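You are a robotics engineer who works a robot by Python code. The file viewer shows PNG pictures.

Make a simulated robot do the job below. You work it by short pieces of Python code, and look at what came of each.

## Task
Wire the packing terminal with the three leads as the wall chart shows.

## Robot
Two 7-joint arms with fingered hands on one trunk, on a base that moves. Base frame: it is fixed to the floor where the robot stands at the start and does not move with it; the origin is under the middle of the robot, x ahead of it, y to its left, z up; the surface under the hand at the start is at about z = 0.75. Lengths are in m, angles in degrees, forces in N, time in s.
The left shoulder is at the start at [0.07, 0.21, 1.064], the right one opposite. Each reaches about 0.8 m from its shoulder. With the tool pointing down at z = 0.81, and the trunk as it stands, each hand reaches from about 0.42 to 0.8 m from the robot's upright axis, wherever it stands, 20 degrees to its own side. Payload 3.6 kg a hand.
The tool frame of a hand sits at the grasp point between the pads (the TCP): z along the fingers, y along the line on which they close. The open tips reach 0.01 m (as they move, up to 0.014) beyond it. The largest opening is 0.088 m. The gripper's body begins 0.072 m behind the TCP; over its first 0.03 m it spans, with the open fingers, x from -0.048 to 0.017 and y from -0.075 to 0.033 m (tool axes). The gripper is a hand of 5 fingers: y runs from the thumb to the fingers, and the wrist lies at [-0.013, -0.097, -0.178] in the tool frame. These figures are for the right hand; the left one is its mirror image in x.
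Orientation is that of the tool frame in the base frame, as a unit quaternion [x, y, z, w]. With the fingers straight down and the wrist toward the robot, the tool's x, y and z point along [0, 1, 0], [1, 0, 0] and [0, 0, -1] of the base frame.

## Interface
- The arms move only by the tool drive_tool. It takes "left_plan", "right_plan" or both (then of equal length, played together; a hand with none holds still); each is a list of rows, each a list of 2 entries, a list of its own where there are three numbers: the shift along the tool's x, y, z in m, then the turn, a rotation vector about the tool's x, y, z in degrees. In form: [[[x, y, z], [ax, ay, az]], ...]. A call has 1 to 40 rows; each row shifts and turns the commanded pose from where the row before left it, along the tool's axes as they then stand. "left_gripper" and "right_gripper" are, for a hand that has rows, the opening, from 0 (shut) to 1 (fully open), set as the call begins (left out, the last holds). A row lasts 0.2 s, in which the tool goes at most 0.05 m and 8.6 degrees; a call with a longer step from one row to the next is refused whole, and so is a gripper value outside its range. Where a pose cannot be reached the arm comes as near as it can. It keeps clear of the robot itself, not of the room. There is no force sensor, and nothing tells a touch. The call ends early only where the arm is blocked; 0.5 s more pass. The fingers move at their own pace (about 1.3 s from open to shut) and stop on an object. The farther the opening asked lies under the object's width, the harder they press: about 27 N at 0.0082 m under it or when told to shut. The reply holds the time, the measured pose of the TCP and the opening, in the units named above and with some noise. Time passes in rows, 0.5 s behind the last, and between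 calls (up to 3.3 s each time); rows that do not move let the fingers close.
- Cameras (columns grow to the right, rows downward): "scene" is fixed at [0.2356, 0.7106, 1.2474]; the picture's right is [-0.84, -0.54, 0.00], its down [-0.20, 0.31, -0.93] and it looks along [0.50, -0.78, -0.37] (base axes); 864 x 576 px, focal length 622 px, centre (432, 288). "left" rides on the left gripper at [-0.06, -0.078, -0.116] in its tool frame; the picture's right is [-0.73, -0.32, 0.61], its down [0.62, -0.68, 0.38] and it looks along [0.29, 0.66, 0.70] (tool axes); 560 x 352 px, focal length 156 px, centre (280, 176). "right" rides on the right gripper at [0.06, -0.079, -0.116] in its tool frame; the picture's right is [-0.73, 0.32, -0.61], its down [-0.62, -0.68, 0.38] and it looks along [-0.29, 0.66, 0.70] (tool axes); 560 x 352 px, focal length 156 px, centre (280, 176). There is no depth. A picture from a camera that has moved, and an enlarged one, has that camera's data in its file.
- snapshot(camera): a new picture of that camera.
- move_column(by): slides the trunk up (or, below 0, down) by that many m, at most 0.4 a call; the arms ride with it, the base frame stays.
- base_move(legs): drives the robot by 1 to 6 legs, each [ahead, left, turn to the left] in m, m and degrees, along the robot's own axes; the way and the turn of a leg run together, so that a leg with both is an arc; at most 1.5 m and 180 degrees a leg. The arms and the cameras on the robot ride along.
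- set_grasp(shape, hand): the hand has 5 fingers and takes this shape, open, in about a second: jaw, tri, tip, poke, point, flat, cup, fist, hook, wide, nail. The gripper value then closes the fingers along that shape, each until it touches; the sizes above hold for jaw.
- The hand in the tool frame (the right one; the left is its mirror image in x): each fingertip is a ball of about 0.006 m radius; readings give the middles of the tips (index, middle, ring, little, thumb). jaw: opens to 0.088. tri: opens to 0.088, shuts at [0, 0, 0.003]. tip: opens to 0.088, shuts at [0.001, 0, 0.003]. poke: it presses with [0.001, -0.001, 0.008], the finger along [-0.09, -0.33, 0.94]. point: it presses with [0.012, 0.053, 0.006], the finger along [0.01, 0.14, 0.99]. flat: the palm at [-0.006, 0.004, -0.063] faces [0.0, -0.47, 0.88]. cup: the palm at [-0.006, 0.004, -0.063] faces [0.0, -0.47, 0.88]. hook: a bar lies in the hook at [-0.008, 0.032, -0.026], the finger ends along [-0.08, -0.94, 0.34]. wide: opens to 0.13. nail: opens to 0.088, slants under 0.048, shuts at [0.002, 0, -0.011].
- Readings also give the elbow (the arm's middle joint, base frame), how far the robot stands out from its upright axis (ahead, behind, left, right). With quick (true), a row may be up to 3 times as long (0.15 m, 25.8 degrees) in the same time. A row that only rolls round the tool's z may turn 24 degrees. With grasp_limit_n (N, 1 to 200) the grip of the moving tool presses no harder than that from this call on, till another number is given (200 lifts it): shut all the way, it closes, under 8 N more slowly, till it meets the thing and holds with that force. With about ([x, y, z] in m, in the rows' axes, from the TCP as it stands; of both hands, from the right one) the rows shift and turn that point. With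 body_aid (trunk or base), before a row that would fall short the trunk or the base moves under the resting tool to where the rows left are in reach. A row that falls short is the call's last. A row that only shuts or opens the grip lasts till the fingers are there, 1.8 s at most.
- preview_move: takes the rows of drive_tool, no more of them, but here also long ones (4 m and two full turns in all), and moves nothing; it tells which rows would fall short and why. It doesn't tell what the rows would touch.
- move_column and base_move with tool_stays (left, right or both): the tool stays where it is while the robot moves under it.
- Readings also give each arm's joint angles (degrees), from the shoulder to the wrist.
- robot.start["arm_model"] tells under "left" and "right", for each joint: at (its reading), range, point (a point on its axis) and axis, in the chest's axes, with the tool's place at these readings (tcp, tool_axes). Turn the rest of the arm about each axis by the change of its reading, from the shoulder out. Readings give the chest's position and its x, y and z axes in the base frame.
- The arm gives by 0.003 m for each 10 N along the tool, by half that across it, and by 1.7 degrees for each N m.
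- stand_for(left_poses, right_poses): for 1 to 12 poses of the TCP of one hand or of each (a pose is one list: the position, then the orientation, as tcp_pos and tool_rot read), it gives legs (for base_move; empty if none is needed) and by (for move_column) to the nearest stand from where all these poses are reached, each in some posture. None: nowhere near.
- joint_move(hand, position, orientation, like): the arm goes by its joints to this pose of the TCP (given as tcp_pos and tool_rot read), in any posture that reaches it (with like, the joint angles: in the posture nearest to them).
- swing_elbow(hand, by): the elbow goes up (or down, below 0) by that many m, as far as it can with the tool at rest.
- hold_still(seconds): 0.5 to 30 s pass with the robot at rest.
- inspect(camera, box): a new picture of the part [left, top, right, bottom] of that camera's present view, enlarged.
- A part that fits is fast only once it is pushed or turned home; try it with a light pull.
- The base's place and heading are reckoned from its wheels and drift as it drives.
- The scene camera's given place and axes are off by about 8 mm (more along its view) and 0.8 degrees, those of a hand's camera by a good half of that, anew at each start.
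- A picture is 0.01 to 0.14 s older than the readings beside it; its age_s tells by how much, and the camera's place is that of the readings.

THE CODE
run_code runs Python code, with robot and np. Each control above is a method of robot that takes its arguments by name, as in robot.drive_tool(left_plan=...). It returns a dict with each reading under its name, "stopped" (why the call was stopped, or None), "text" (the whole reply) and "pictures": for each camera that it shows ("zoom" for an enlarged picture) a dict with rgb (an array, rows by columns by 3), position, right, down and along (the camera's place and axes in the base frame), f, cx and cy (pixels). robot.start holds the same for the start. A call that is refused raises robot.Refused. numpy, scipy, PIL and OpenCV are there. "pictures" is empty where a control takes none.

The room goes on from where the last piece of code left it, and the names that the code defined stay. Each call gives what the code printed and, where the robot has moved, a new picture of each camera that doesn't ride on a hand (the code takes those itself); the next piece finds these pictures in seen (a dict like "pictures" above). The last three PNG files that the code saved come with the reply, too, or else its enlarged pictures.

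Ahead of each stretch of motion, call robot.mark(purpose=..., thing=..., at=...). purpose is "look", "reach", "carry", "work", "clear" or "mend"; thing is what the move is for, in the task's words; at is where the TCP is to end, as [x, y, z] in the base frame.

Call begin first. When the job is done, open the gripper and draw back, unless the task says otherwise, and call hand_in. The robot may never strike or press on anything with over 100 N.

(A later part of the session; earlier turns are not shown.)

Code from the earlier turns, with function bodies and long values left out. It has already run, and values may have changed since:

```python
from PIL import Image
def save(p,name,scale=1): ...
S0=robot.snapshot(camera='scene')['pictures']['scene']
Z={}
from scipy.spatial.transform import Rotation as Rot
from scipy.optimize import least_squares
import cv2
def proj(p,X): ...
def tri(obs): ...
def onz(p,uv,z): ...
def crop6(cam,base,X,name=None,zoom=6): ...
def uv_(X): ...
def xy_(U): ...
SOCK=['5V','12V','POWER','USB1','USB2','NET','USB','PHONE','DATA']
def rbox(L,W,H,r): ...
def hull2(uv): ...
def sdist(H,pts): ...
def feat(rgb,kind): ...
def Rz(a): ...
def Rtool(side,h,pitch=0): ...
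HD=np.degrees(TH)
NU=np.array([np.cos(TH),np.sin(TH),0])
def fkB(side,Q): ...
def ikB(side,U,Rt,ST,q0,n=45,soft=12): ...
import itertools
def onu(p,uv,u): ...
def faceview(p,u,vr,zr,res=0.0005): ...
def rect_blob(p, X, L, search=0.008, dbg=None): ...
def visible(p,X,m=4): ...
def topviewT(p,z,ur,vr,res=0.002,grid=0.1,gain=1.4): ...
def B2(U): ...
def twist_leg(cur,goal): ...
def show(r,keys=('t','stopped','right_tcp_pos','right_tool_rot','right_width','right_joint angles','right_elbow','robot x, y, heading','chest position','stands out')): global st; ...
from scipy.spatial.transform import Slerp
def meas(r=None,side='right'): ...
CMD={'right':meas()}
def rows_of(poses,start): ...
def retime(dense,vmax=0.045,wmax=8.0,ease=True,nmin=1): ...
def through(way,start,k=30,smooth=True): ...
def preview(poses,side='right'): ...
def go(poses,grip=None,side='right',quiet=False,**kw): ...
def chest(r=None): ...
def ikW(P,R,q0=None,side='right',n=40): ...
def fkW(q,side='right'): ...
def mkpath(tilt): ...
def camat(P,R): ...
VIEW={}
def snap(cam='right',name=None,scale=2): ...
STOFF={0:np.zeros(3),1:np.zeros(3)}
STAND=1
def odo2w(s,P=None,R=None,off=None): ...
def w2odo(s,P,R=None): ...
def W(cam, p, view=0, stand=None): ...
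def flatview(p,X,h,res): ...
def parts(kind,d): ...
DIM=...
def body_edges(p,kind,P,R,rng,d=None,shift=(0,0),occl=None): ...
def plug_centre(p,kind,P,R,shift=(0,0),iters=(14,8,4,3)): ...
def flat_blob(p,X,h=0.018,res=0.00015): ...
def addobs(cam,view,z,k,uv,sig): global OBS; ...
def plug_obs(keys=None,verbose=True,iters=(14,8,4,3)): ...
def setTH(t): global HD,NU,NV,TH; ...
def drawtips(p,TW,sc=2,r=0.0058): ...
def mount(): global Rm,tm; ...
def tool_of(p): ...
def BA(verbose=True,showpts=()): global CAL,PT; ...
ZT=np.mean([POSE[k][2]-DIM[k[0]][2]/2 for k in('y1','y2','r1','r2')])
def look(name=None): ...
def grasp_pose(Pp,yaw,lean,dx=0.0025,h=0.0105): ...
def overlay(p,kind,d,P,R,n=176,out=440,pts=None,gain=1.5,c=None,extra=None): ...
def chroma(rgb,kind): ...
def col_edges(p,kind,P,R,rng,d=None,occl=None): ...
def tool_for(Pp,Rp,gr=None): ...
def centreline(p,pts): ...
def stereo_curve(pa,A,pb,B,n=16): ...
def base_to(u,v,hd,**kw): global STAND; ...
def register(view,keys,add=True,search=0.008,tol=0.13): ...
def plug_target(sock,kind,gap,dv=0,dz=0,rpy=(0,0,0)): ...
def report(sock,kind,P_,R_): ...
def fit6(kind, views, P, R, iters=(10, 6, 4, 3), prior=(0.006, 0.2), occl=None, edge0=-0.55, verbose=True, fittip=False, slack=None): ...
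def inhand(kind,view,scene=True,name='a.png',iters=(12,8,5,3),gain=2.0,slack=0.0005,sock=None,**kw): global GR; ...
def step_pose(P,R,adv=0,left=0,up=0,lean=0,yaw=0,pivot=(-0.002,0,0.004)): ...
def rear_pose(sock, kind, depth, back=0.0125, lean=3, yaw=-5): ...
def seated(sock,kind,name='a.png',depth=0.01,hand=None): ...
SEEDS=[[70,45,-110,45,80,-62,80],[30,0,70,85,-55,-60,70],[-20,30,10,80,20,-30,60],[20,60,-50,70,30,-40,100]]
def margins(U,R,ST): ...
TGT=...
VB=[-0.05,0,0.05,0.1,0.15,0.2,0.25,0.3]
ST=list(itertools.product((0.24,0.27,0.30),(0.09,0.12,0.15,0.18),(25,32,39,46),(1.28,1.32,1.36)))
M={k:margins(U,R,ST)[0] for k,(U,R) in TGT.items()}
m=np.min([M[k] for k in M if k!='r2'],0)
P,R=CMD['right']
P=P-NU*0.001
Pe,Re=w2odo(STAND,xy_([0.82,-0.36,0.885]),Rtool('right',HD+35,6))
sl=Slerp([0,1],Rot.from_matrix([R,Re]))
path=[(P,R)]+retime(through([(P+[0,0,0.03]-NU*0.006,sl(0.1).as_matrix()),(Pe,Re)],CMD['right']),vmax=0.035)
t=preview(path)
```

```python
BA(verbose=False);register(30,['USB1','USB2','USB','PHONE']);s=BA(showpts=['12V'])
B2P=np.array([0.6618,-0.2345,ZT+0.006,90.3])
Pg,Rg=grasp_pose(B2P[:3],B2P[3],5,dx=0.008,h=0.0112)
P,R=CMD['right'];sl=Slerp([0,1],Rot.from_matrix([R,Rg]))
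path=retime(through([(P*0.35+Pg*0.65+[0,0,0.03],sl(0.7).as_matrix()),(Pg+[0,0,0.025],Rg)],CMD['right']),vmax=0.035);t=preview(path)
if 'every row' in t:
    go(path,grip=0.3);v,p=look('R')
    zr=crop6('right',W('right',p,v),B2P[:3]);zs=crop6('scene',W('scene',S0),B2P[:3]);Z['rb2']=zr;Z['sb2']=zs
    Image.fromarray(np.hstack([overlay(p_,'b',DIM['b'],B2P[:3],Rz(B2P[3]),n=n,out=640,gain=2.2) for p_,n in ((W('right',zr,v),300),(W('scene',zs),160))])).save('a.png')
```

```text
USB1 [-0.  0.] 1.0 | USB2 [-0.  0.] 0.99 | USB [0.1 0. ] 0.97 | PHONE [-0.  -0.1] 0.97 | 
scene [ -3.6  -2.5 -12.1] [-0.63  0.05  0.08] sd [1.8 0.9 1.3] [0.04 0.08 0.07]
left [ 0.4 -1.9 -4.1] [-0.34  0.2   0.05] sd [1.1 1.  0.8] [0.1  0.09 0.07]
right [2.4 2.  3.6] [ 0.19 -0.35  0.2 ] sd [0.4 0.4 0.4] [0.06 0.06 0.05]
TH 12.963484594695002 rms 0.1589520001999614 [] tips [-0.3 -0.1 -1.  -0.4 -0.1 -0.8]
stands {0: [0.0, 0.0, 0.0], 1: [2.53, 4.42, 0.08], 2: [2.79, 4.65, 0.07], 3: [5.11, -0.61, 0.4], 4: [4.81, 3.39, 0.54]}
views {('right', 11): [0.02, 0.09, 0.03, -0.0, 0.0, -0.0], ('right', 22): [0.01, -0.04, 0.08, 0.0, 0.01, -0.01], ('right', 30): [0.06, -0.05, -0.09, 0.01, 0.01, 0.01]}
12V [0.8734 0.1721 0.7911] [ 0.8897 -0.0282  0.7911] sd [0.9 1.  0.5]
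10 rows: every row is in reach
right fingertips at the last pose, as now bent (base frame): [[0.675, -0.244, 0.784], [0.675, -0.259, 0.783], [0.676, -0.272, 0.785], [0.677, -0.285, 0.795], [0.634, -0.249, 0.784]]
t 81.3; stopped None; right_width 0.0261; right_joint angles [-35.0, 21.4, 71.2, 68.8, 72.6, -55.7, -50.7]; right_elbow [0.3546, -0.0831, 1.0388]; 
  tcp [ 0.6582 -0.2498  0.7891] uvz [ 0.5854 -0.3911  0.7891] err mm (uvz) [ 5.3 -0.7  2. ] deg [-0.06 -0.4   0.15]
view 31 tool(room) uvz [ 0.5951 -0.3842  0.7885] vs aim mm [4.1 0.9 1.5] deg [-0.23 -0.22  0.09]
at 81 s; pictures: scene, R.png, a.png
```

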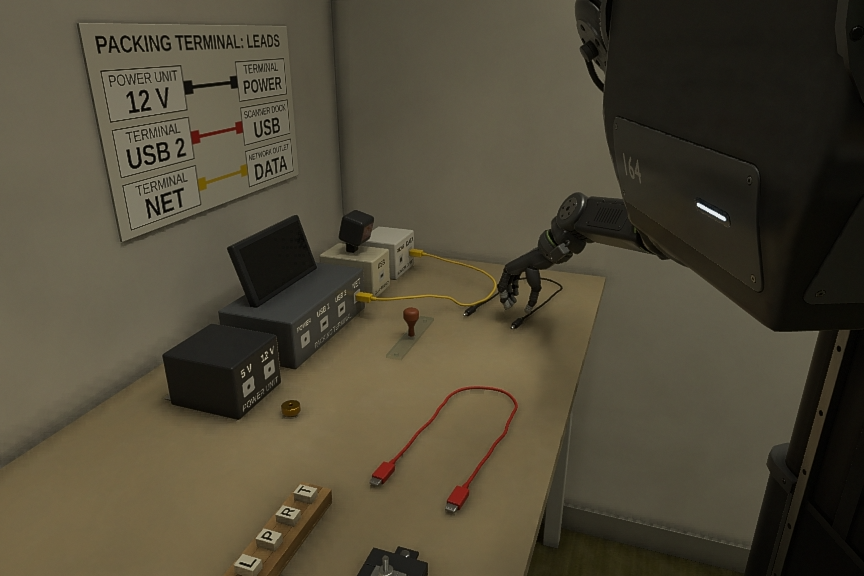

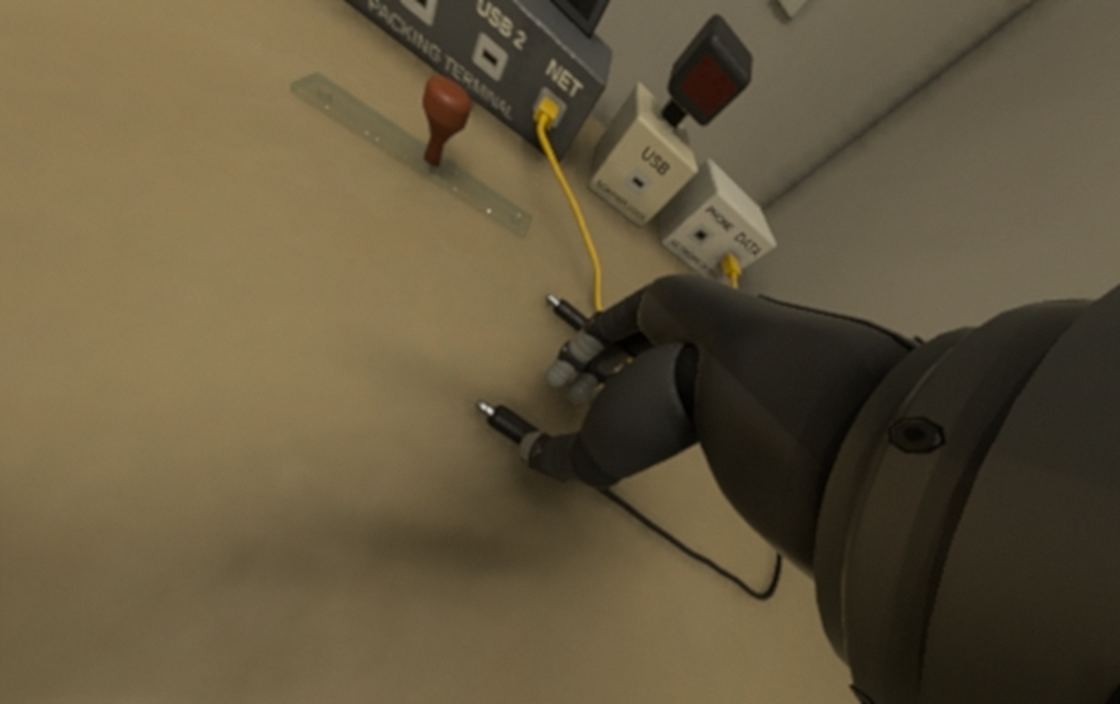

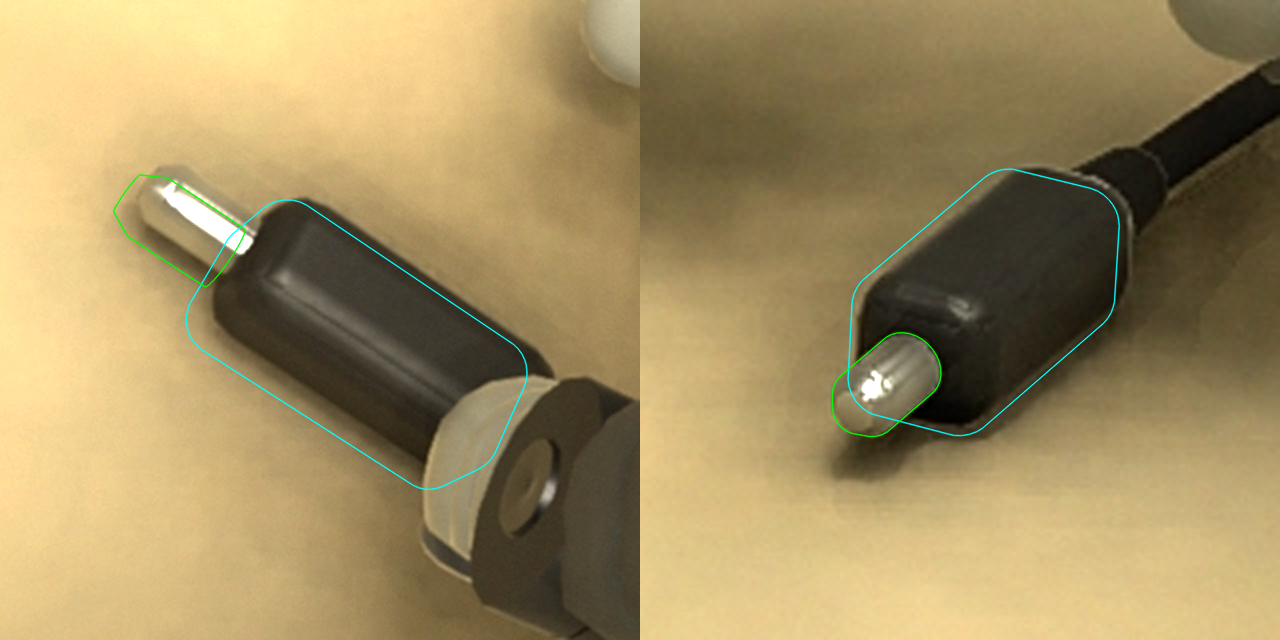

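```python
_feat0=feat
BMODE=['table']
def feat(rgb,kind):
    if kind!='b': return _feat0(rgb,kind)
    a=cv2.GaussianBlur(rgb.astype(np.float32),(0,0),0.5);R,G,B=a[...,0],a[...,1],a[...,2]
    if BMODE[0]=='table': return -120*np.log((R+12)/(B+12))-25*np.log(a.mean(2)+6)
    return -40*np.log(a.mean(2)+6)
views=[W('right',Z['rb2'],31),W('scene',Z['s0_b2']),W('scene',Z['sb2']),W('right',Z['r0_b2'],0),W('left',Z['l0_b2'],0),W('right',Z['r3_b2'],3)]
x=np.concatenate([[0.6618,-0.236,ZT+0.0055,90.3],[.028,.011,.011,.003],np.zeros(2*len(views))])
thumb=lambda q:(q[:,0]>proj(views[0],x[:3])[0]+15)&(q[:,1]>proj(views[0],x[:3])[1]+8)
for rng in (7,5,3,3):
    d=np.concatenate([x[4:8],DIM['b'][4:]])
    data=[body_edges(p,'b',x[:3],Rz(x[3]),rng,d=d,shift=x[8+2*i:10+2*i],occl=thumb if i==0 else None) for i,p in enumerate(views)]
    def res(x):
        body=rbox(*x[4:8])@Rz(x[3]).T+x[:3]
        r=np.concatenate([sdist(hull2(proj(p,body))+x[8+2*i:10+2*i],e)+0.3 for i,(p,e) in enumerate(zip(views,data))]);r=np.sign(r)*0.6*np.sqrt(np.log1p((r/0.6)**2))
        return np.concatenate([r,x[8:]/np.repeat([3,.3,.3,1,1,3],2),[(x[2]-x[6]/2-ZT)/0.0003]])
    s=least_squares(res,x,x_scale=[.001]*3+[1]+[.001]*4+[1]*(2*len(views)));x=s.x
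print(x[:4],x[4:8]*1000,x[8:],np.median(np.abs(s.fun)))
d=np.concatenate([x[4:8],DIM['b'][4:]]);T=[]
for i,(p,e) in enumerate(zip(views,data)):
    q=dict(p);q['cx']=p['cx']+x[8+2*i];q['cy']=p['cy']+x[9+2*i];T.append(overlay(q,'b',d,x[:3],Rz(x[3]),n=[260,130,130,110,200,200][i],pts=e,gain=2))
Image.fromarray(np.vstack([np.hstack(T[:3]),np.hstack(T[3:])])).save('a.png')
```

```text
[ 0.6617 -0.236   0.7569 89.5897] [28.9598 11.2624 11.7041  4.0172] [ 6.0364 -6.7529  0.0349  0.0358  0.0196  0.008   0.2386  0.3758  0.1825  0.5142  1.947   0.6155] 0.25087464153297023
at 81 s; pictures: a.png
```

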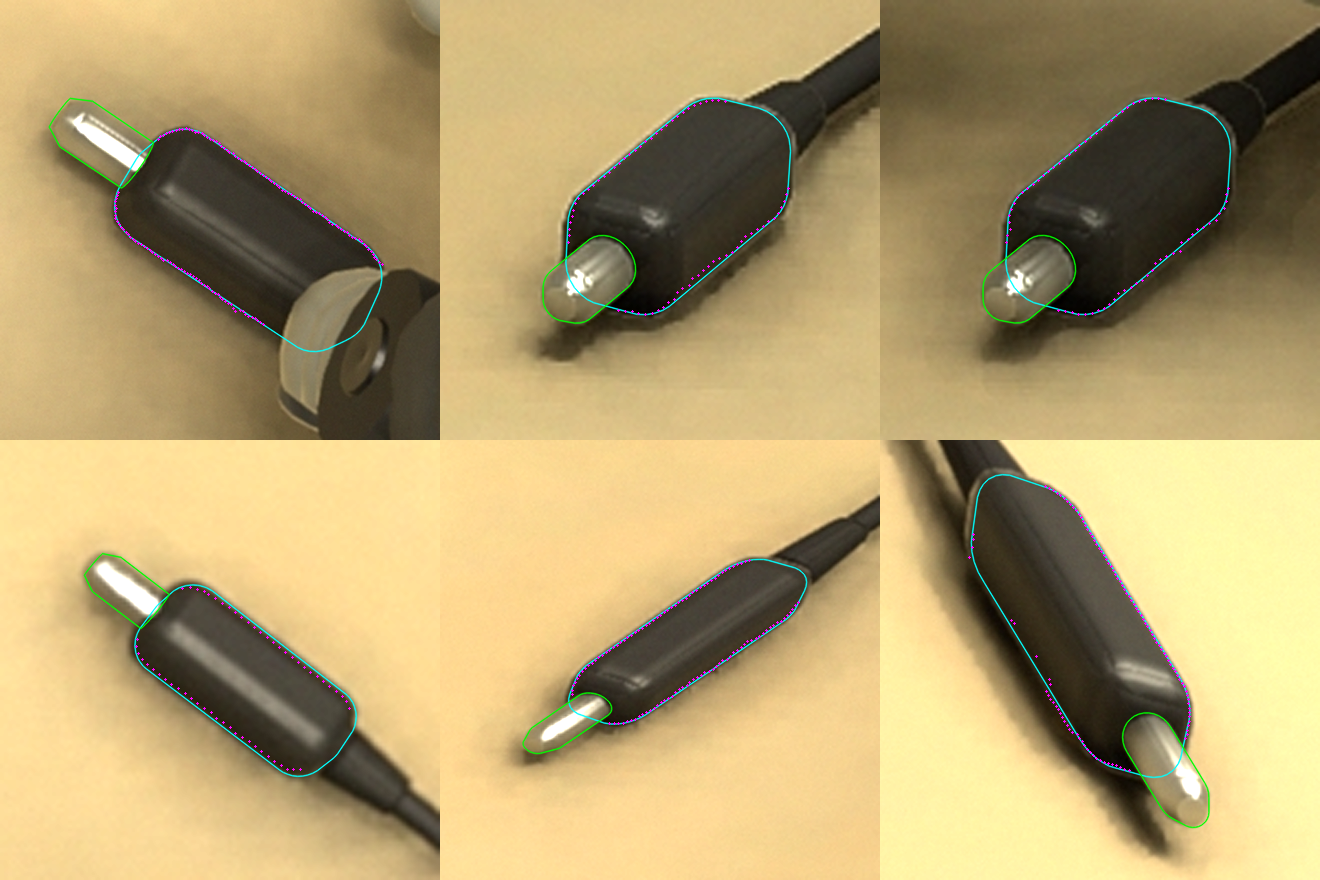

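```python
DIM['b'][:]=[.029,.0113,.0113,.0036,.0095,.0055,.0055,.0025,.0012]
B2P=x[:4].copy();B2P[2]=ZT+0.0057
def relplug(kind,view,PP,occl=None,name='b.png',n=300):
    # plug on the table, from the hand picture alone (x, y, yaw), in the room frame as this view gives it
    p=W('right',crop6('right',W('right',VIEW[view]['base'],view),PP[:3]),view);x=np.array([PP[0],PP[1],PP[3]]);body,tip,_=parts(kind,DIM[kind])
    for rng in (16,10,6,4,3):
        P_=np.array([x[0],x[1],PP[2]]);e1,e2=col_edges(p,kind,P_,Rz(x[2]),rng,occl=occl)
        if kind=='b': e2=e2[:0]
        def res(x):
            P_=np.array([x[0],x[1],PP[2]]);r=[sdist(hull2(proj(p,body@Rz(x[2]).T+P_)),e1)+0.4,[(x[2]-PP[3])/2]]
            if len(e2): r.append(-sdist(hull2(proj(p,tip@Rz(x[2]).T+P_)),e2)+0.4)
            return np.concatenate(r)
        s=least_squares(res,x,x_scale=[.001,.001,1],loss='cauchy',f_scale=max(.6,rng/5));x=s.x
    out=np.array([x[0],x[1],PP[2],x[2]]);print('hand view shift mm',np.round(uv_(out[:3]-PP[:3])*1000,1),'yaw',round(x[2]-HD,1),'med',round(np.median(np.abs(s.fun)),2))
    Image.fromarray(overlay(p,kind,DIM[kind],out[:3],Rz(out[3]),n=n,out=600,pts=e1,gain=2)).save(name);return out
PP=relplug('b',31,B2P)
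Pg,Rg=grasp_pose(PP[:3],PP[3],4,dx=0.0092,h=0.011)
path=retime(through([(Pg+[0,0,0.012],Rg),(Pg,Rg)],CMD['right']),vmax=0.014)
go(path,quiet=True);v,p=look();PP=relplug('b',v,B2P)
Pt,Rt=odo2w(STAND,*tool_of(p));print('plug in tool',Rt.T@(PP[:3]-Pt)*1000,'tcp over table',(Pt[2]-ZT)*1000,(st['right_tcp_pos'][2]-ZT)*1000)
TW=np.array(st['right_fingertips'])@Rt.T+Pt
z=crop6('scene',W('scene',S0),B2P[:3]);Image.fromarray(drawtips(W('scene',z),TW,sc=3)[560:1160,900:1700]).save('a.png')
```

```text
hand view shift mm [ 1.7 -1.   0. ] yaw 76.8 med 0.38
stopped None; 
  tcp [ 0.6536 -0.2536  0.7603] uvz [ 0.5801 -0.3938  0.7603] err mm (uvz) [-0.9  0.2 -1.6] deg [ 0.13 -0.06  0.07]
view 32 tool(room) uvz [ 0.5897 -0.3884  0.7612] vs aim mm [-2.2  0.3 -0.7] deg [ 0.2  -0.02  0.12]
hand view shift mm [ 1.1 -0.6  0. ] yaw 77.1 med 0.3
plug in tool [9.4915 1.0077 5.3125] tcp over table 10.303730761502038 9.42710914603162
at 82 s; pictures: scene, b.png, a.png
```

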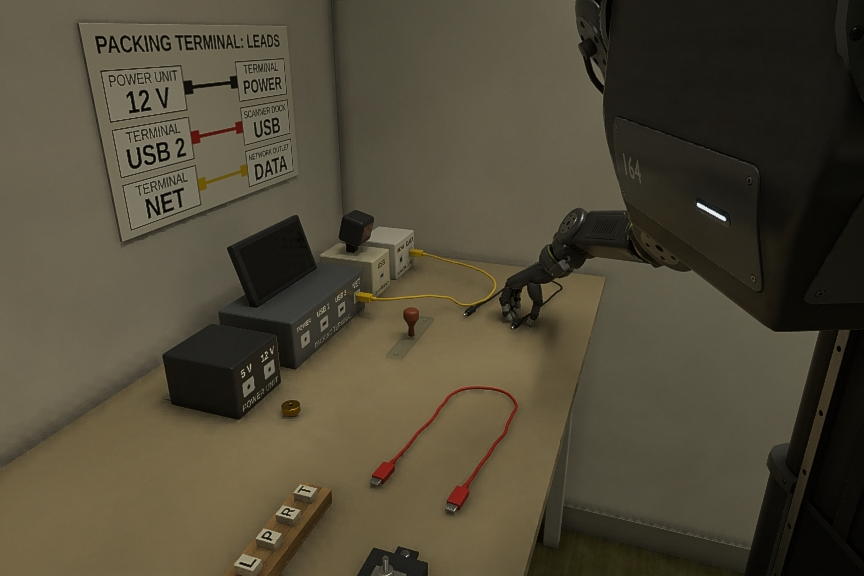

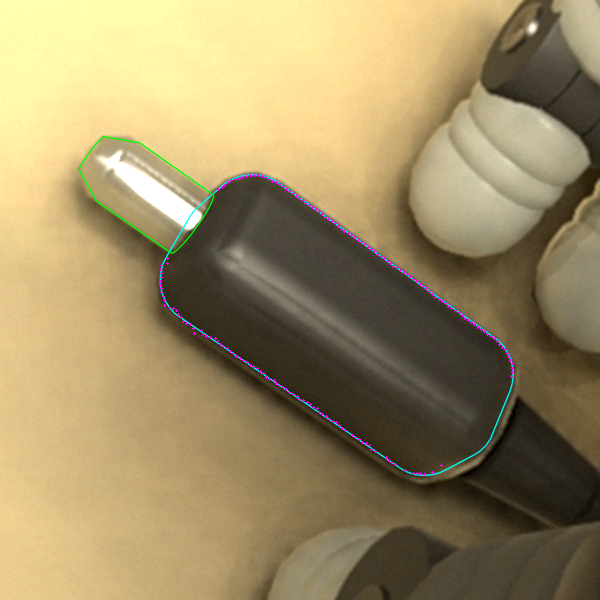

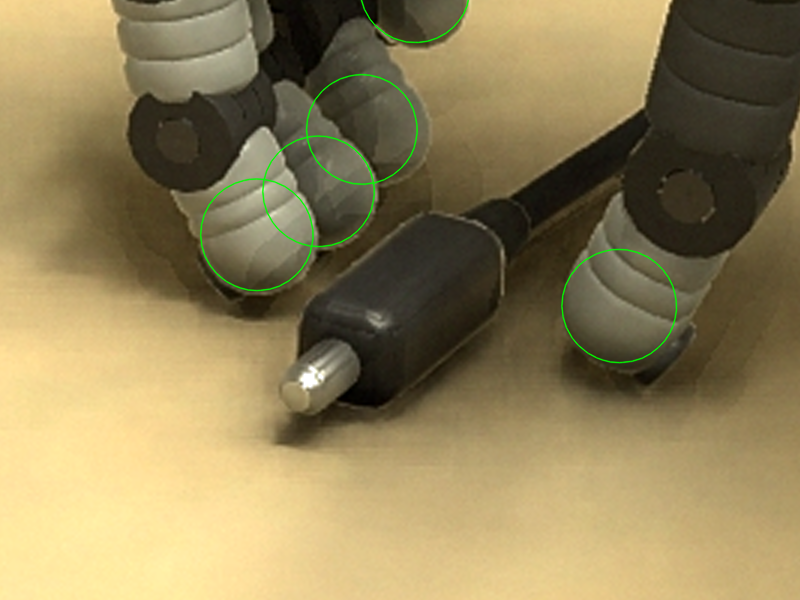

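```python
P,R=CMD['right'];P2=P+Rz(PP[3])[:,0]*0.0012+R[:,1]*0.0008+[0,0,0.0004]
r=go([(P2,R)]*3,grip=0.03,quiet=True);print(r['right_fingertips'],r['right_width']);v,p=look()
Pt,Rt=odo2w(STAND,*tool_of(p));GR=(Rt.T@(B2P[:3]-Pt),Rt.T@Rz(B2P[3]));P_,R_=inhand('b',v,iters=(14,10,6,4,3),slack=0.001,prior=(0.004,0.06),edge0=-0.3,gain=2.5)
```

```text
stopped None; 
  tcp [ 0.6551 -0.2523  0.7602] uvz [ 0.5818 -0.3928  0.7602] err mm (uvz) [ 2.  -0.2 -1.4] deg [-0.07 -0.24 -0.06]
[[0.0067, 0.0109, 0.0039], [-0.0089, 0.0106, 0.0029], [-0.0244, 0.0066, 0.0017], [-0.0366, 0.007, -0.0104], [-0.0003, -0.0079, 0.0025]] 0.0073
view 33 tool(room) uvz [ 0.5918 -0.3881  0.7618] vs aim mm [ 1.  -0.7  0.2] deg [-0.21 -0.08 -0.05]
fit [ 0.48 -1.88  0.61] [2.7 0.1 2. ] tip [5.5 5.5] med 0.47 [(89, 16), (65, 18)] sd [0.89 0.41 0.46] [2.6 0.6 0.5] slack uvz [-0.34 -0.76  1.61]
in tool mm [ 9.57 -0.21  5.31] plug uvz [ 0.5938 -0.3784  0.7572] tip [ 0.5986 -0.3548  0.7571] roll,pitch,yaw [ 2.7  0.1 78.6]
at 84 s; pictures: scene, a.png
```

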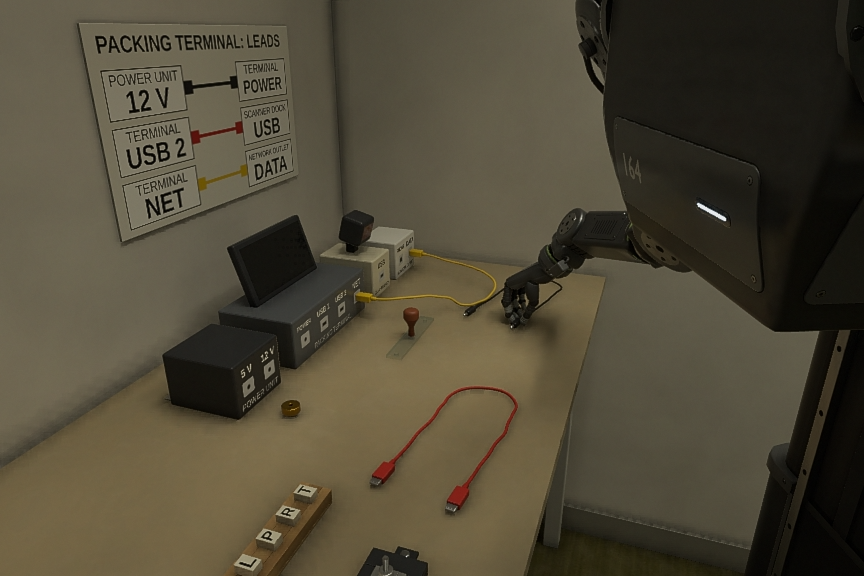

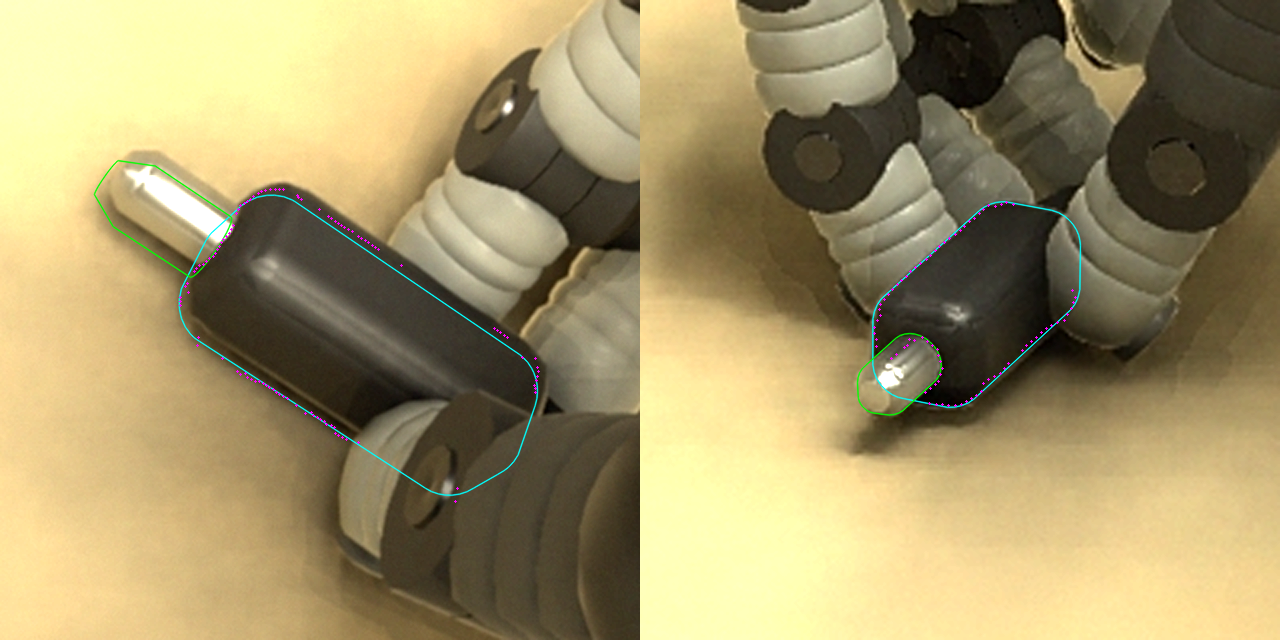

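```python
robot.mark(purpose='carry',thing='black lead, first plug to 12 V',at=[0.84,0.165,0.796])
P,R=CMD['right']
def wp(u,v,z,h,lean=4): return w2odo(STAND,xy_([u,v,z]),Rtool('right',HD+h,lean))
way=[(P+[0,0,0.035],R),wp(0.61,-0.33,0.89,77),wp(0.645,-0.22,0.96,72)]
more=[wp(0.68,-0.05,0.98,55),wp(0.76,-0.02,0.92,20),wp(0.82,-0.028,0.82,0),wp(0.87,-0.028,0.797,0)]
preview(retime(through(way+more,CMD['right']),vmax=0.04))
path=retime(through(way,CMD['right']),vmax=0.035);t=preview(path)
if 'every row' in t:
    go(path);print(st['right_fingertips']);v,p=look('R')
    z=robot.inspect(camera='scene',box=[350,170,620,350])['pictures']['zoom'];save(z,'c.png')
```

```text
22 rows: right hand would fall short: row 11, 12, 15, 16, 19, 20, 21, 22 (row 11: joint 4 at its end (1 is at the shoulder); short by 0.029 m and 3.0 degrees; another posture of the arm reaches the last pose; with body_aid the robot looks for a place from which the rows are in reach)
right fingertips at the last pose, as now bent (base frame): [[0.857, 0.149, 0.791], [0.842, 0.147, 0.791], [0.827, 0.147, 0.792], [0.815, 0.144, 0.803], [0.847, 0.166, 0.793]]
10 rows: every row is in reach
right fingertips at the last pose, as now bent (base frame): [[0.682, -0.072, 0.955], [0.68, -0.087, 0.955], [0.675, -0.102, 0.956], [0.674, -0.114, 0.966], [0.663, -0.076, 0.957]]
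t 86.3; stopped None; right_width 0.0023; right_joint angles [-46.7, 14.3, 65.5, 129.3, 48.2, -71.1, 9.9]; right_elbow [0.2915, -0.0861, 1.0636]; 
  tcp [ 0.6717 -0.0755  0.9573] uvz [ 0.6376 -0.2243  0.9573] err mm (uvz) [ 2.   1.5 -2.7] deg [-0.    0.44 -0.08]
[[0.0061, 0.0102, 0.004], [-0.0096, 0.0095, 0.0028], [-0.0233, 0.0045, 0.0011], [-0.037, 0.0036, -0.0101], [-0.0001, -0.0113, 0.0032]]
view 34 tool(room) uvz [ 0.6469 -0.2193  0.9594] vs aim mm [ 1.9  0.7 -0.6] deg [ 0.17  0.49 -0.25]
at 86 s; pictures: scene, R.png, c.png
```

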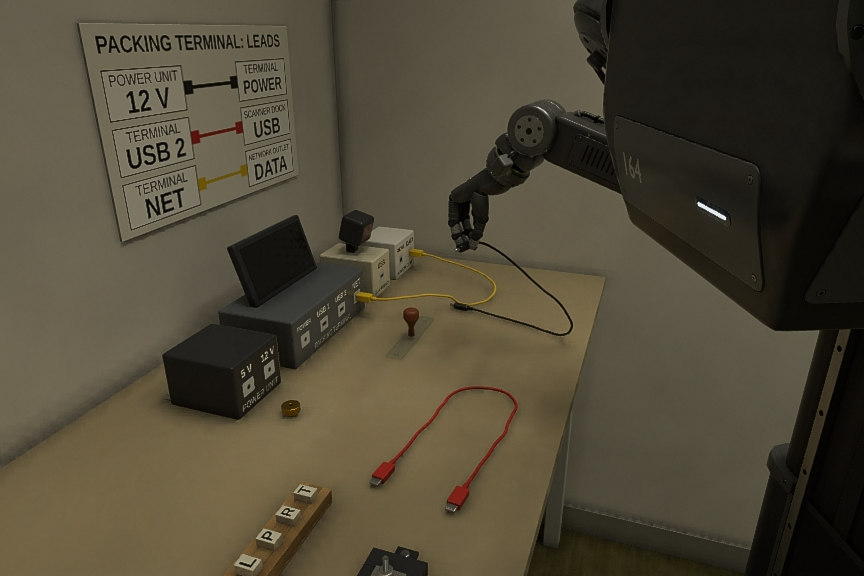

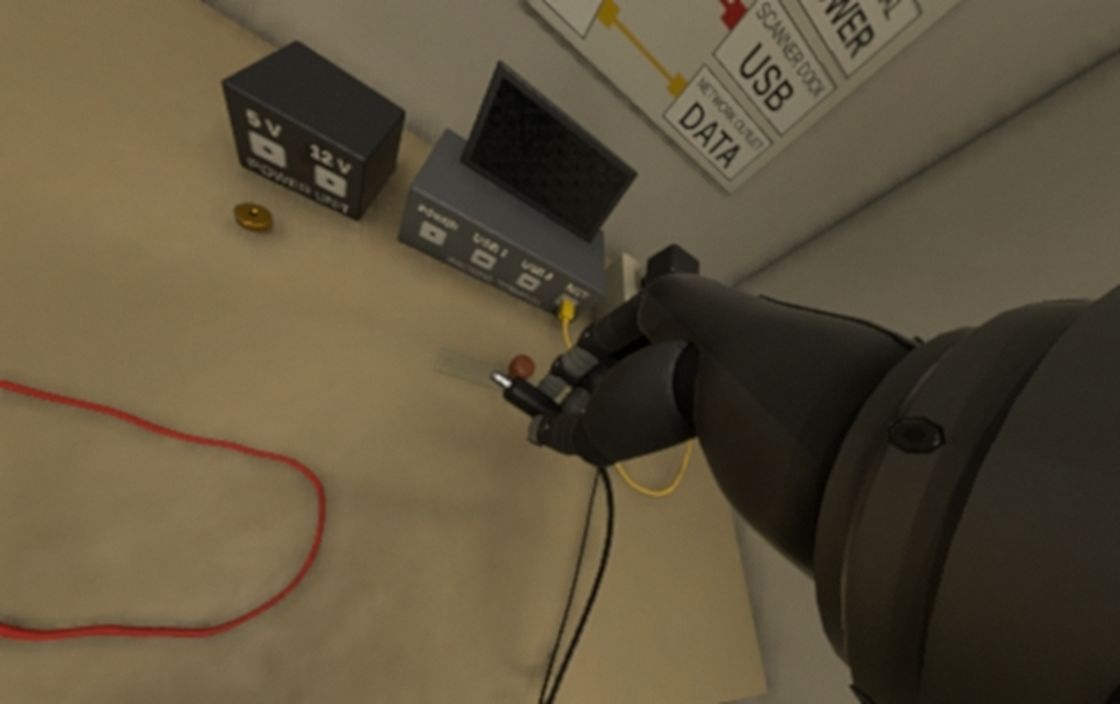

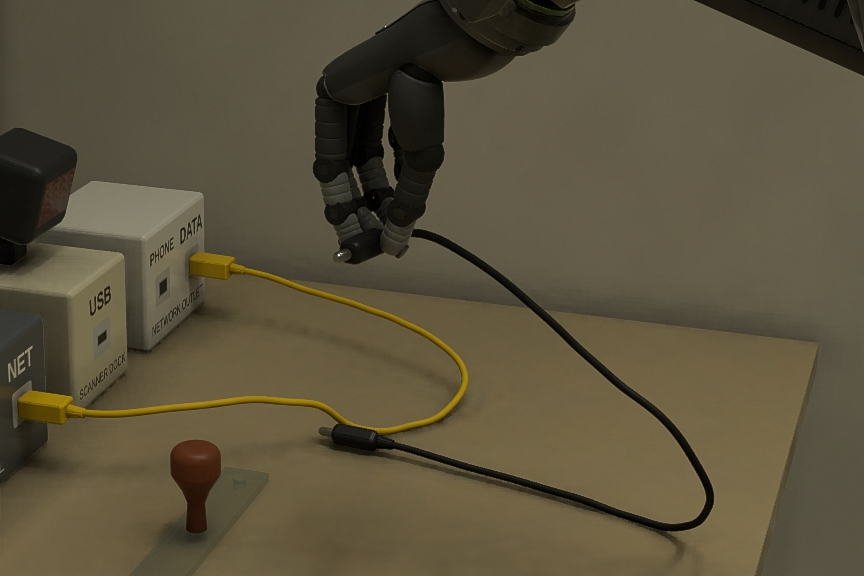

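```python
register(34,['5V','12V','POWER','USB1','USB2','cD','cS','cB'])
print('b1',uv_(onz(W('scene',S0),(461,307),ZT+0.006)))
show(robot.move_column(by=0.05));base_to(0.25,0.31,24);v,p=look('R');register(v,['5V','12V','POWER','USB1','USB2','cD','cS','cB','cN'],search=0.012,tol=0.3)
z=robot.inspect(camera='scene',box=[330,200,630,400])['pictures']['zoom'];save(z,'c.png')
```

```text
5V [-2.4  4.1] 0.99 | 12V [-1.9  4. ] 0.98 | POWER [-1.1  3.8] 0.96 | USB1 [-0.5  3.7] 0.94 | USB2 [-0.1  3.5] 0.92 | cD [-0.3  0.9] 0.98 | cS [-0.1  0.5] 0.99 | cB [0.1 0.4] 0.99 | 
b1 [ 0.7116 -0.4138  0.7569]
t 87.5; stopped None; right_tcp_pos [0.6717, -0.0758, 1.0069]; right_tool_rot [0.741, 0.671, 0.022, -0.027]; right_width 0.0003; right_joint angles [-47.2, 14.4, 65.3, 129.2, 48.4, -70.6, 10.2]; right_elbow [0.2853, -0.0846, 1.1151]; robot x, y, heading [0.2146, 0.2426, 36.5]; chest position [0.2111, 0.2471, 1.3222]; stands out [0.606, 0.267, 0.472, 0.588]; 
leg [ 0.031  0.117 -0.08 ]
t 89.5; stopped None; right_tcp_pos [0.6245, 0.0397, 1.0077]; right_tool_rot [0.741, 0.671, 0.023, -0.025]; right_width 0.0003; right_joint angles [-47.2, 14.5, 65.4, 129.3, 48.4, -70.7, 10.2]; right_elbow [0.2413, 0.0272, 1.1178]; robot x, y, heading [0.165, 0.3616, 36.2]; chest position [0.1663, 0.3612, 1.3212]; stands out [0.607, 0.267, 0.475, 0.587]; 
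stand 5 [0.2462 0.3174] 23.78035778595242
view 35 tool(room) uvz [ 0.6254 -0.1005  1.0083] vs aim mm [-20.3 119.   48.9] deg [-0.07 -0.11  0.11]
5V [-1.8  1.5] 0.98 | 12V [-1.7  1.6] 0.96 | POWER [-1.3  2. ] 0.92 | USB1 [-1.   2.1] 0.89 | USB2 [-0.7  2.3] 0.88 | cD [0.1 1.2] 0.96 | cS [0.4 1.1] 0.96 | cB [0.5 1.1] 0.96 | cN [-1.1  0.7] 1.0 |
at 90 s; pictures: scene, R.png, c.png
```

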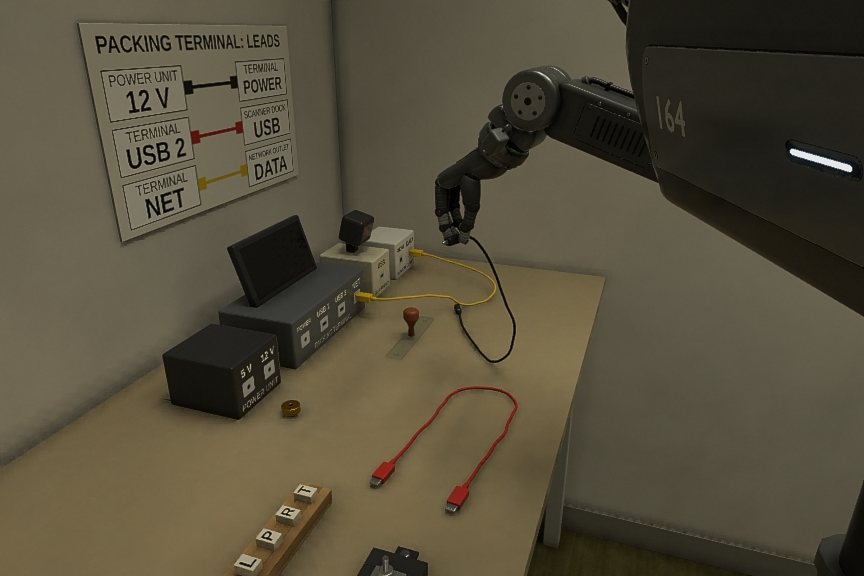

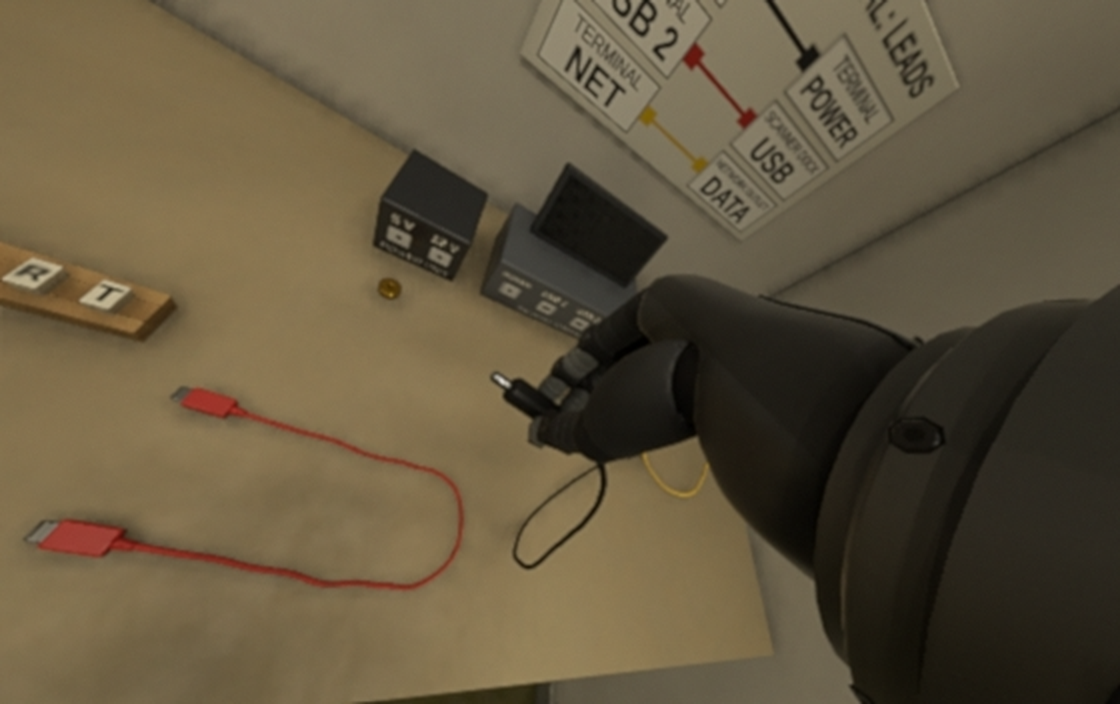

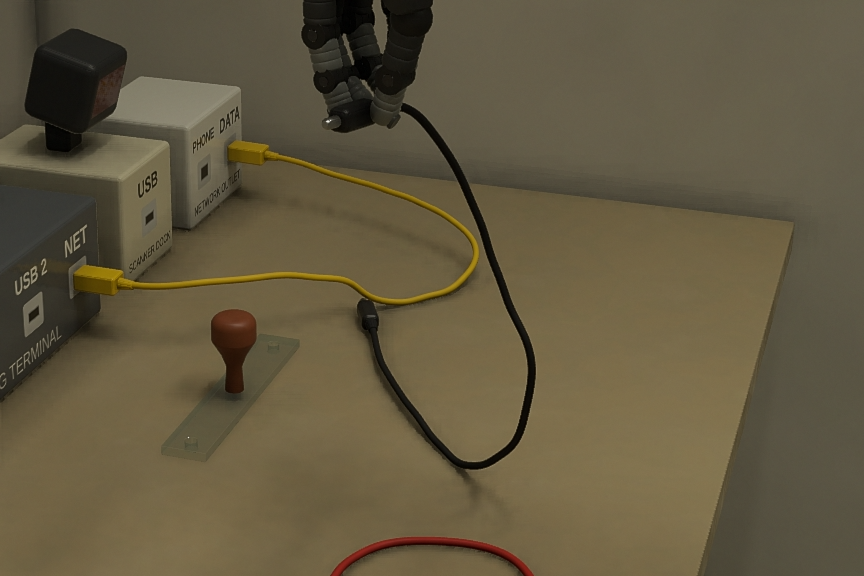

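```python
s=BA(verbose=False);print(STOFF[5]*[1000,1000,57.3],st['trunk travel left (down, up)'])
def wp(u,v,z,h,lean=4,roll=0):
    R=Rot.from_rotvec(Rz(HD+h)[:,0]*np.radians(roll)).as_matrix()@Rtool('right',HD+h,lean)
    return w2odo(STAND,xy_([u,v,z]),R)
for name,way in {
 'up72':[wp(0.66,-0.12,1.19,72)],
 'up72 roll':[wp(0.68,-0.12,1.19,72,4,-25)],
 'up50 roll':[wp(0.70,-0.12,1.1,55,4,-20),wp(0.76,-0.06,1.19,35,10,-35)],
 'up20 roll':[wp(0.70,-0.12,1.1,55,4,-20),wp(0.76,-0.06,1.19,35,10,-35),wp(0.82,-0.03,1.19,10,15,-40)],
 'down':[wp(0.74,-0.06,0.98,45,4,-10),wp(0.82,-0.028,0.88,0,4,-15),wp(0.87,-0.028,0.797,0,4,-15)],
 'down0':[wp(0.74,-0.06,0.98,45,4,0),wp(0.82,-0.028,0.88,0,4,0),wp(0.87,-0.028,0.797,0,4,0)]}.items():
    print(name,end=': ');t=robot.preview_move(right_plan=rows_of(retime(through(way,CMD['right'])),CMD['right']))['text'];print(t.split('\n')[0])
for w in (wp(0.68,-0.12,1.19,72),wp(0.76,-0.06,1.19,35),wp(0.82,-0.03,1.19,5)):
    print([ (np.round(q).astype(int).tolist(),round(e,3),round(m)) for q,e,m,_ in (ikW(*w,q0) for q0 in (None,[45,125,-80,100,75,-65,115]))])
Image.new('RGB',(8,8)).save('x.png')
```

```text
[2.9394 6.0612 0.3997] [-0.857, 0.083]
up72: every row is in reach
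up72 roll: every row is in reach
up50 roll: right hand would fall short: row 6, 7, 8 (row 6: joint 1, 4, 6 at its end (1 is at the shoulder); short by 0.004 m and 1.0 degrees; another posture of the arm reaches the last pose; with body_aid the robot looks for a place from which the rows are in reach)
up20 roll: right hand would fall short: row 6, 7, 8, 9, 10, 11 (row 6: joint 1, 4, 6 at its end (1 is at the shoulder); short by 0.005 m and 1.0 degrees; another posture of the arm reaches the last pose; with body_aid the robot looks for a place from which the rows are in reach)
down: every row is in reach
down0: every row is in reach
[([-66, 43, 93, 125, 72, -81, 27], np.float64(0.001), 0), ([71, 141, -77, 125, 86, -48, 34], np.float64(0.0), 6)]
[([-66, 60, 76, 123, 49, -81, 79], np.float64(0.074), 0), ([25, 130, -44, 125, 73, -60, 106], np.float64(0.0), 17)]
[([-66, 77, 67, 107, 52, -81, 110], np.float64(0.139), 0), ([-14, 136, -17, 106, 94, -69, 130], np.float64(0.0), 11)]
at 90 s; pictures: scene, x.png
```

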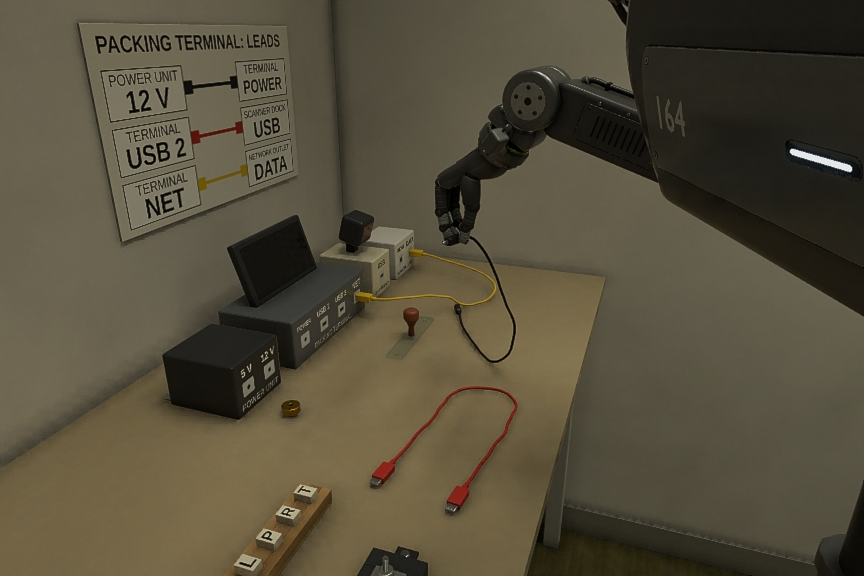

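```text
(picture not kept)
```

```python
best=None
for z,roll in ((1.25,-10),(1.25,-20),(1.23,-20),(1.21,-10),(1.19,0)):
    path=retime(through([wp(0.635,-0.09,1.12,72,4,roll/2),wp(0.68,-0.08,z,72,4,roll)],CMD['right']),vmax=0.035)
    t=robot.preview_move(right_plan=rows_of(path,CMD['right']))['text'];print(z,roll,t.split('\n')[0][:150])
    if 'every row' in t: best=path;break
if best:
    go(best);print(st['right_fingertips']);v,p=look('R')
```

```text
1.25 -10 right hand would fall short: row 9 (row 9: joint 1, 6 at its end (1 is at the shoulder); short by 0.008 m and 0.0 degrees; another posture of the arm 
1.25 -20 every row is in reach
t 92.1; stopped None; right_width 0.0003; right_joint angles [-59.9, 37.4, 98.6, 140.6, 65.3, -76.3, 34.0]; right_elbow [0.3084, -0.0539, 1.2107]; 
  tcp [0.6759 0.0647 1.249 ] uvz [ 0.6732 -0.0886  1.249 ] err mm (uvz) [ 0.2 -0.4 -1. ] deg [ 0.11  0.12 -0.11]
[[0.0051, 0.0096, 0.0056], [-0.0088, 0.0092, 0.0043], [-0.0233, 0.0039, 0.0002], [-0.0362, 0.0016, -0.0095], [-0.0006, -0.011, 0.0037]]
view 36 tool(room) uvz [ 0.682  -0.0802  1.2499] vs aim mm [ 2.  -0.2 -0.1] deg [ 0.14 -0.02  0.04]
at 93 s; pictures: scene, R.png
```

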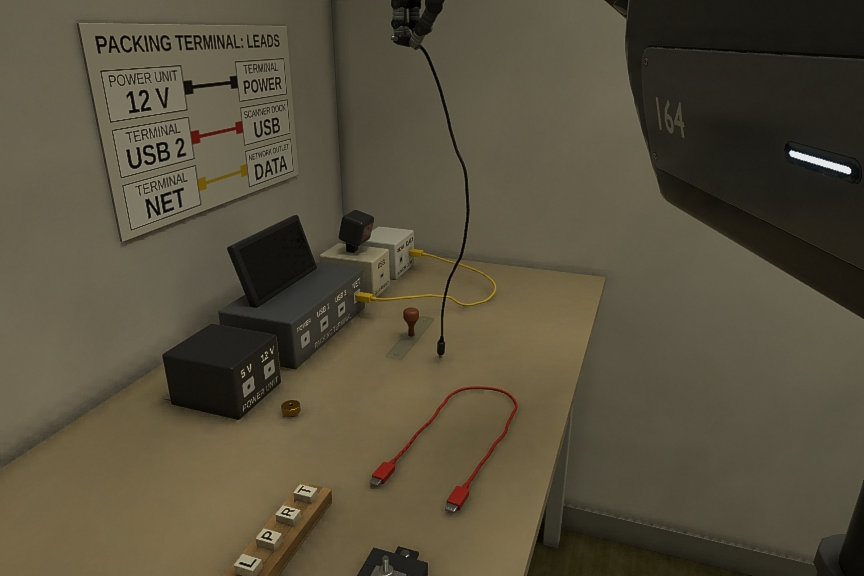

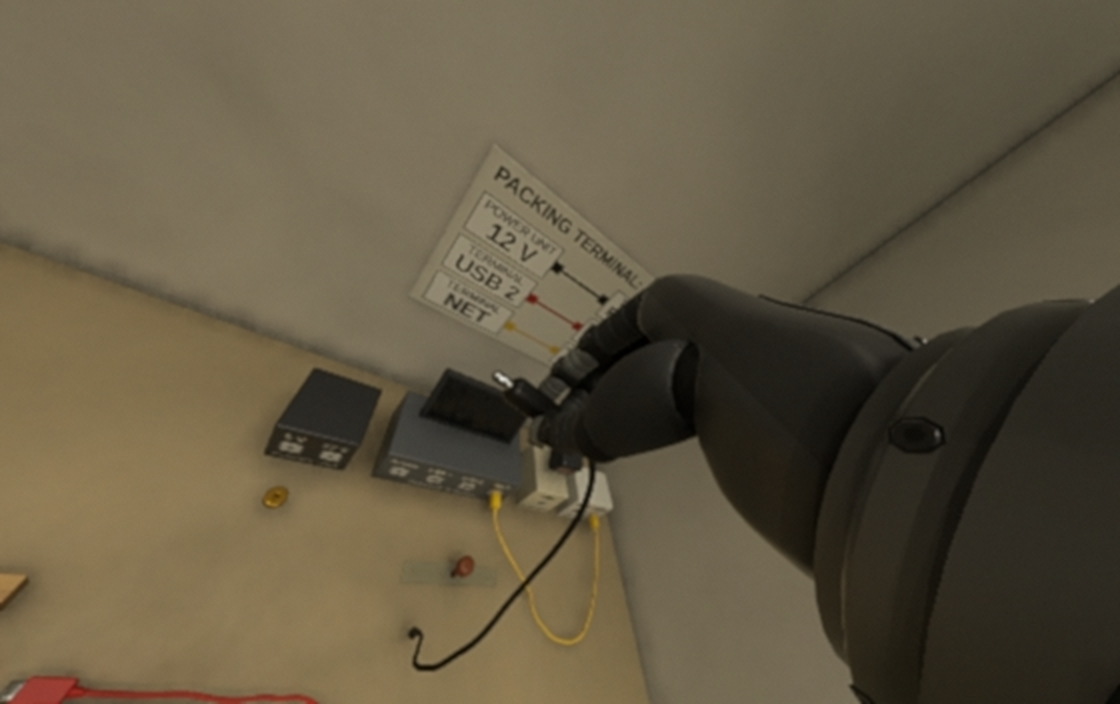

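```python
pr=W('right',VIEW[36]['base'],36);ps=W('scene',S0)
X,e=tri([(ps,(441,347)),(pr,(414/2,632/2))]);print(uv_(X),e)
z1=crop6('right',pr,X);z2=crop6('scene',ps,X)
Image.fromarray(np.clip(np.hstack([z1['rgb'],z2['rgb'][112:464,230:630]])*1.6,0,255).astype(np.uint8)).save('a.png')
A=[(442,337),(444,305),(450,275),(461,255),(467,225),(467,185),(463,163),(453,135),(443,98),(433,65)]
B=np.array([(418,636),(416,652),(418,666),(437,666),(455,655),(480,637),(510,600),(550,555),(580,515),(592,470)])/2
print(stereo_curve(ps,A,pr,B,n=12))
print('tip ray at table',uv_(onz(ps,(440,358),ZT)))
```

```text
[ 0.684  -0.2115  0.7739] [0.0007 0.0007]
[[ 0.6781 -0.2072  0.7995]
 [ 0.6615 -0.1703  0.8954]
 [ 0.6342 -0.1483  0.9576]
 [ 0.625  -0.1485  1.0095]
 [ 0.6193 -0.1218  1.0751]
 [ 0.6248 -0.1307  1.0883]
 [ 0.6319 -0.138   1.1014]
 [ 0.6402 -0.1387  1.121 ]
 [ 0.648  -0.1426  1.1374]
 [ 0.6544 -0.1442  1.1573]
 [ 0.6607 -0.1448  1.1771]
 [ 0.6657 -0.1387  1.1997]
 [ 0.6713 -0.1319  1.2167]]
tip ray at table [ 0.6863 -0.2153  0.7509]
at 93 s; pictures: a.png
```

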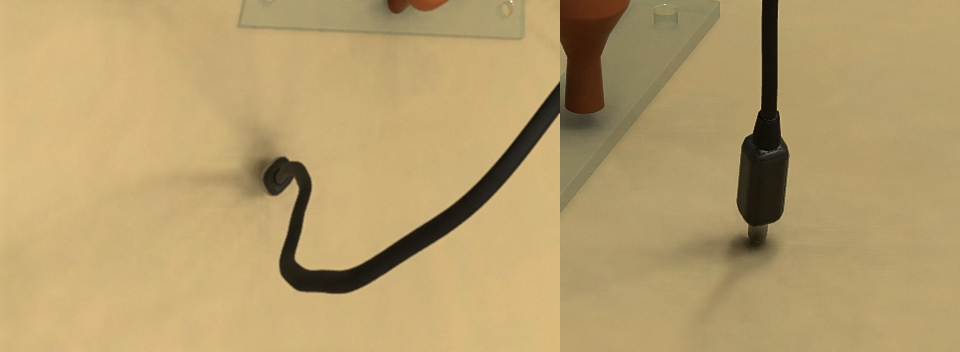

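```python
show(robot.move_column(by=0.03));v,p=look()
for h,roll in ((60,-25),(66,-25),(72,-25)):
    path=retime(through([wp(0.74,-0.05,1.278,(72+h)/2,4,roll),wp(0.81,-0.045,1.272,h,4,roll)],CMD['right']),vmax=0.02)
    t=robot.preview_move(right_plan=rows_of(path,CMD['right']))['text'];print(h,roll,t.split('\n')[0][:150])
    if 'every row' in t: break
if 'every row' in t:
    go(path);v,p=look('R')
```

```text
t 93.9; stopped None; right_tcp_pos [0.6764, 0.0666, 1.2789]; right_tool_rot [0.724, 0.667, 0.143, 0.104]; right_width 0.0003; right_joint angles [-60.0, 37.7, 99.0, 140.6, 65.5, -76.5, 34.3]; right_elbow [0.3123, -0.0568, 1.2408]; robot x, y, heading [0.1651, 0.3615, 36.2]; chest position [0.1676, 0.3596, 1.3498]; stands out [0.607, 0.267, 0.471, 0.583]; 
view 37 tool(room) uvz [ 0.68   -0.0789  1.28  ] vs aim mm [-2.   1.3 30. ] deg [ 0.11 -0.01 -0.03]
60 -25 every row is in reach
t 97.6; stopped None; right_width 0.0003; right_joint angles [-63.3, 65.1, 80.6, 132.0, 35.4, -80.8, 67.3]; right_elbow [0.4428, -0.0568, 1.2979]; 
  tcp [0.7954 0.1289 1.2729] uvz [ 0.804  -0.0529  1.2729] err mm (uvz) [0.8 1.3 0.9] deg [-0.18  0.09  0.01]
view 38 tool(room) uvz [ 0.8098 -0.0427  1.2745] vs aim mm [-0.2  2.3  2.5] deg [-0.18  0.12  0.19]
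at 98 s; pictures: scene, R.png
```

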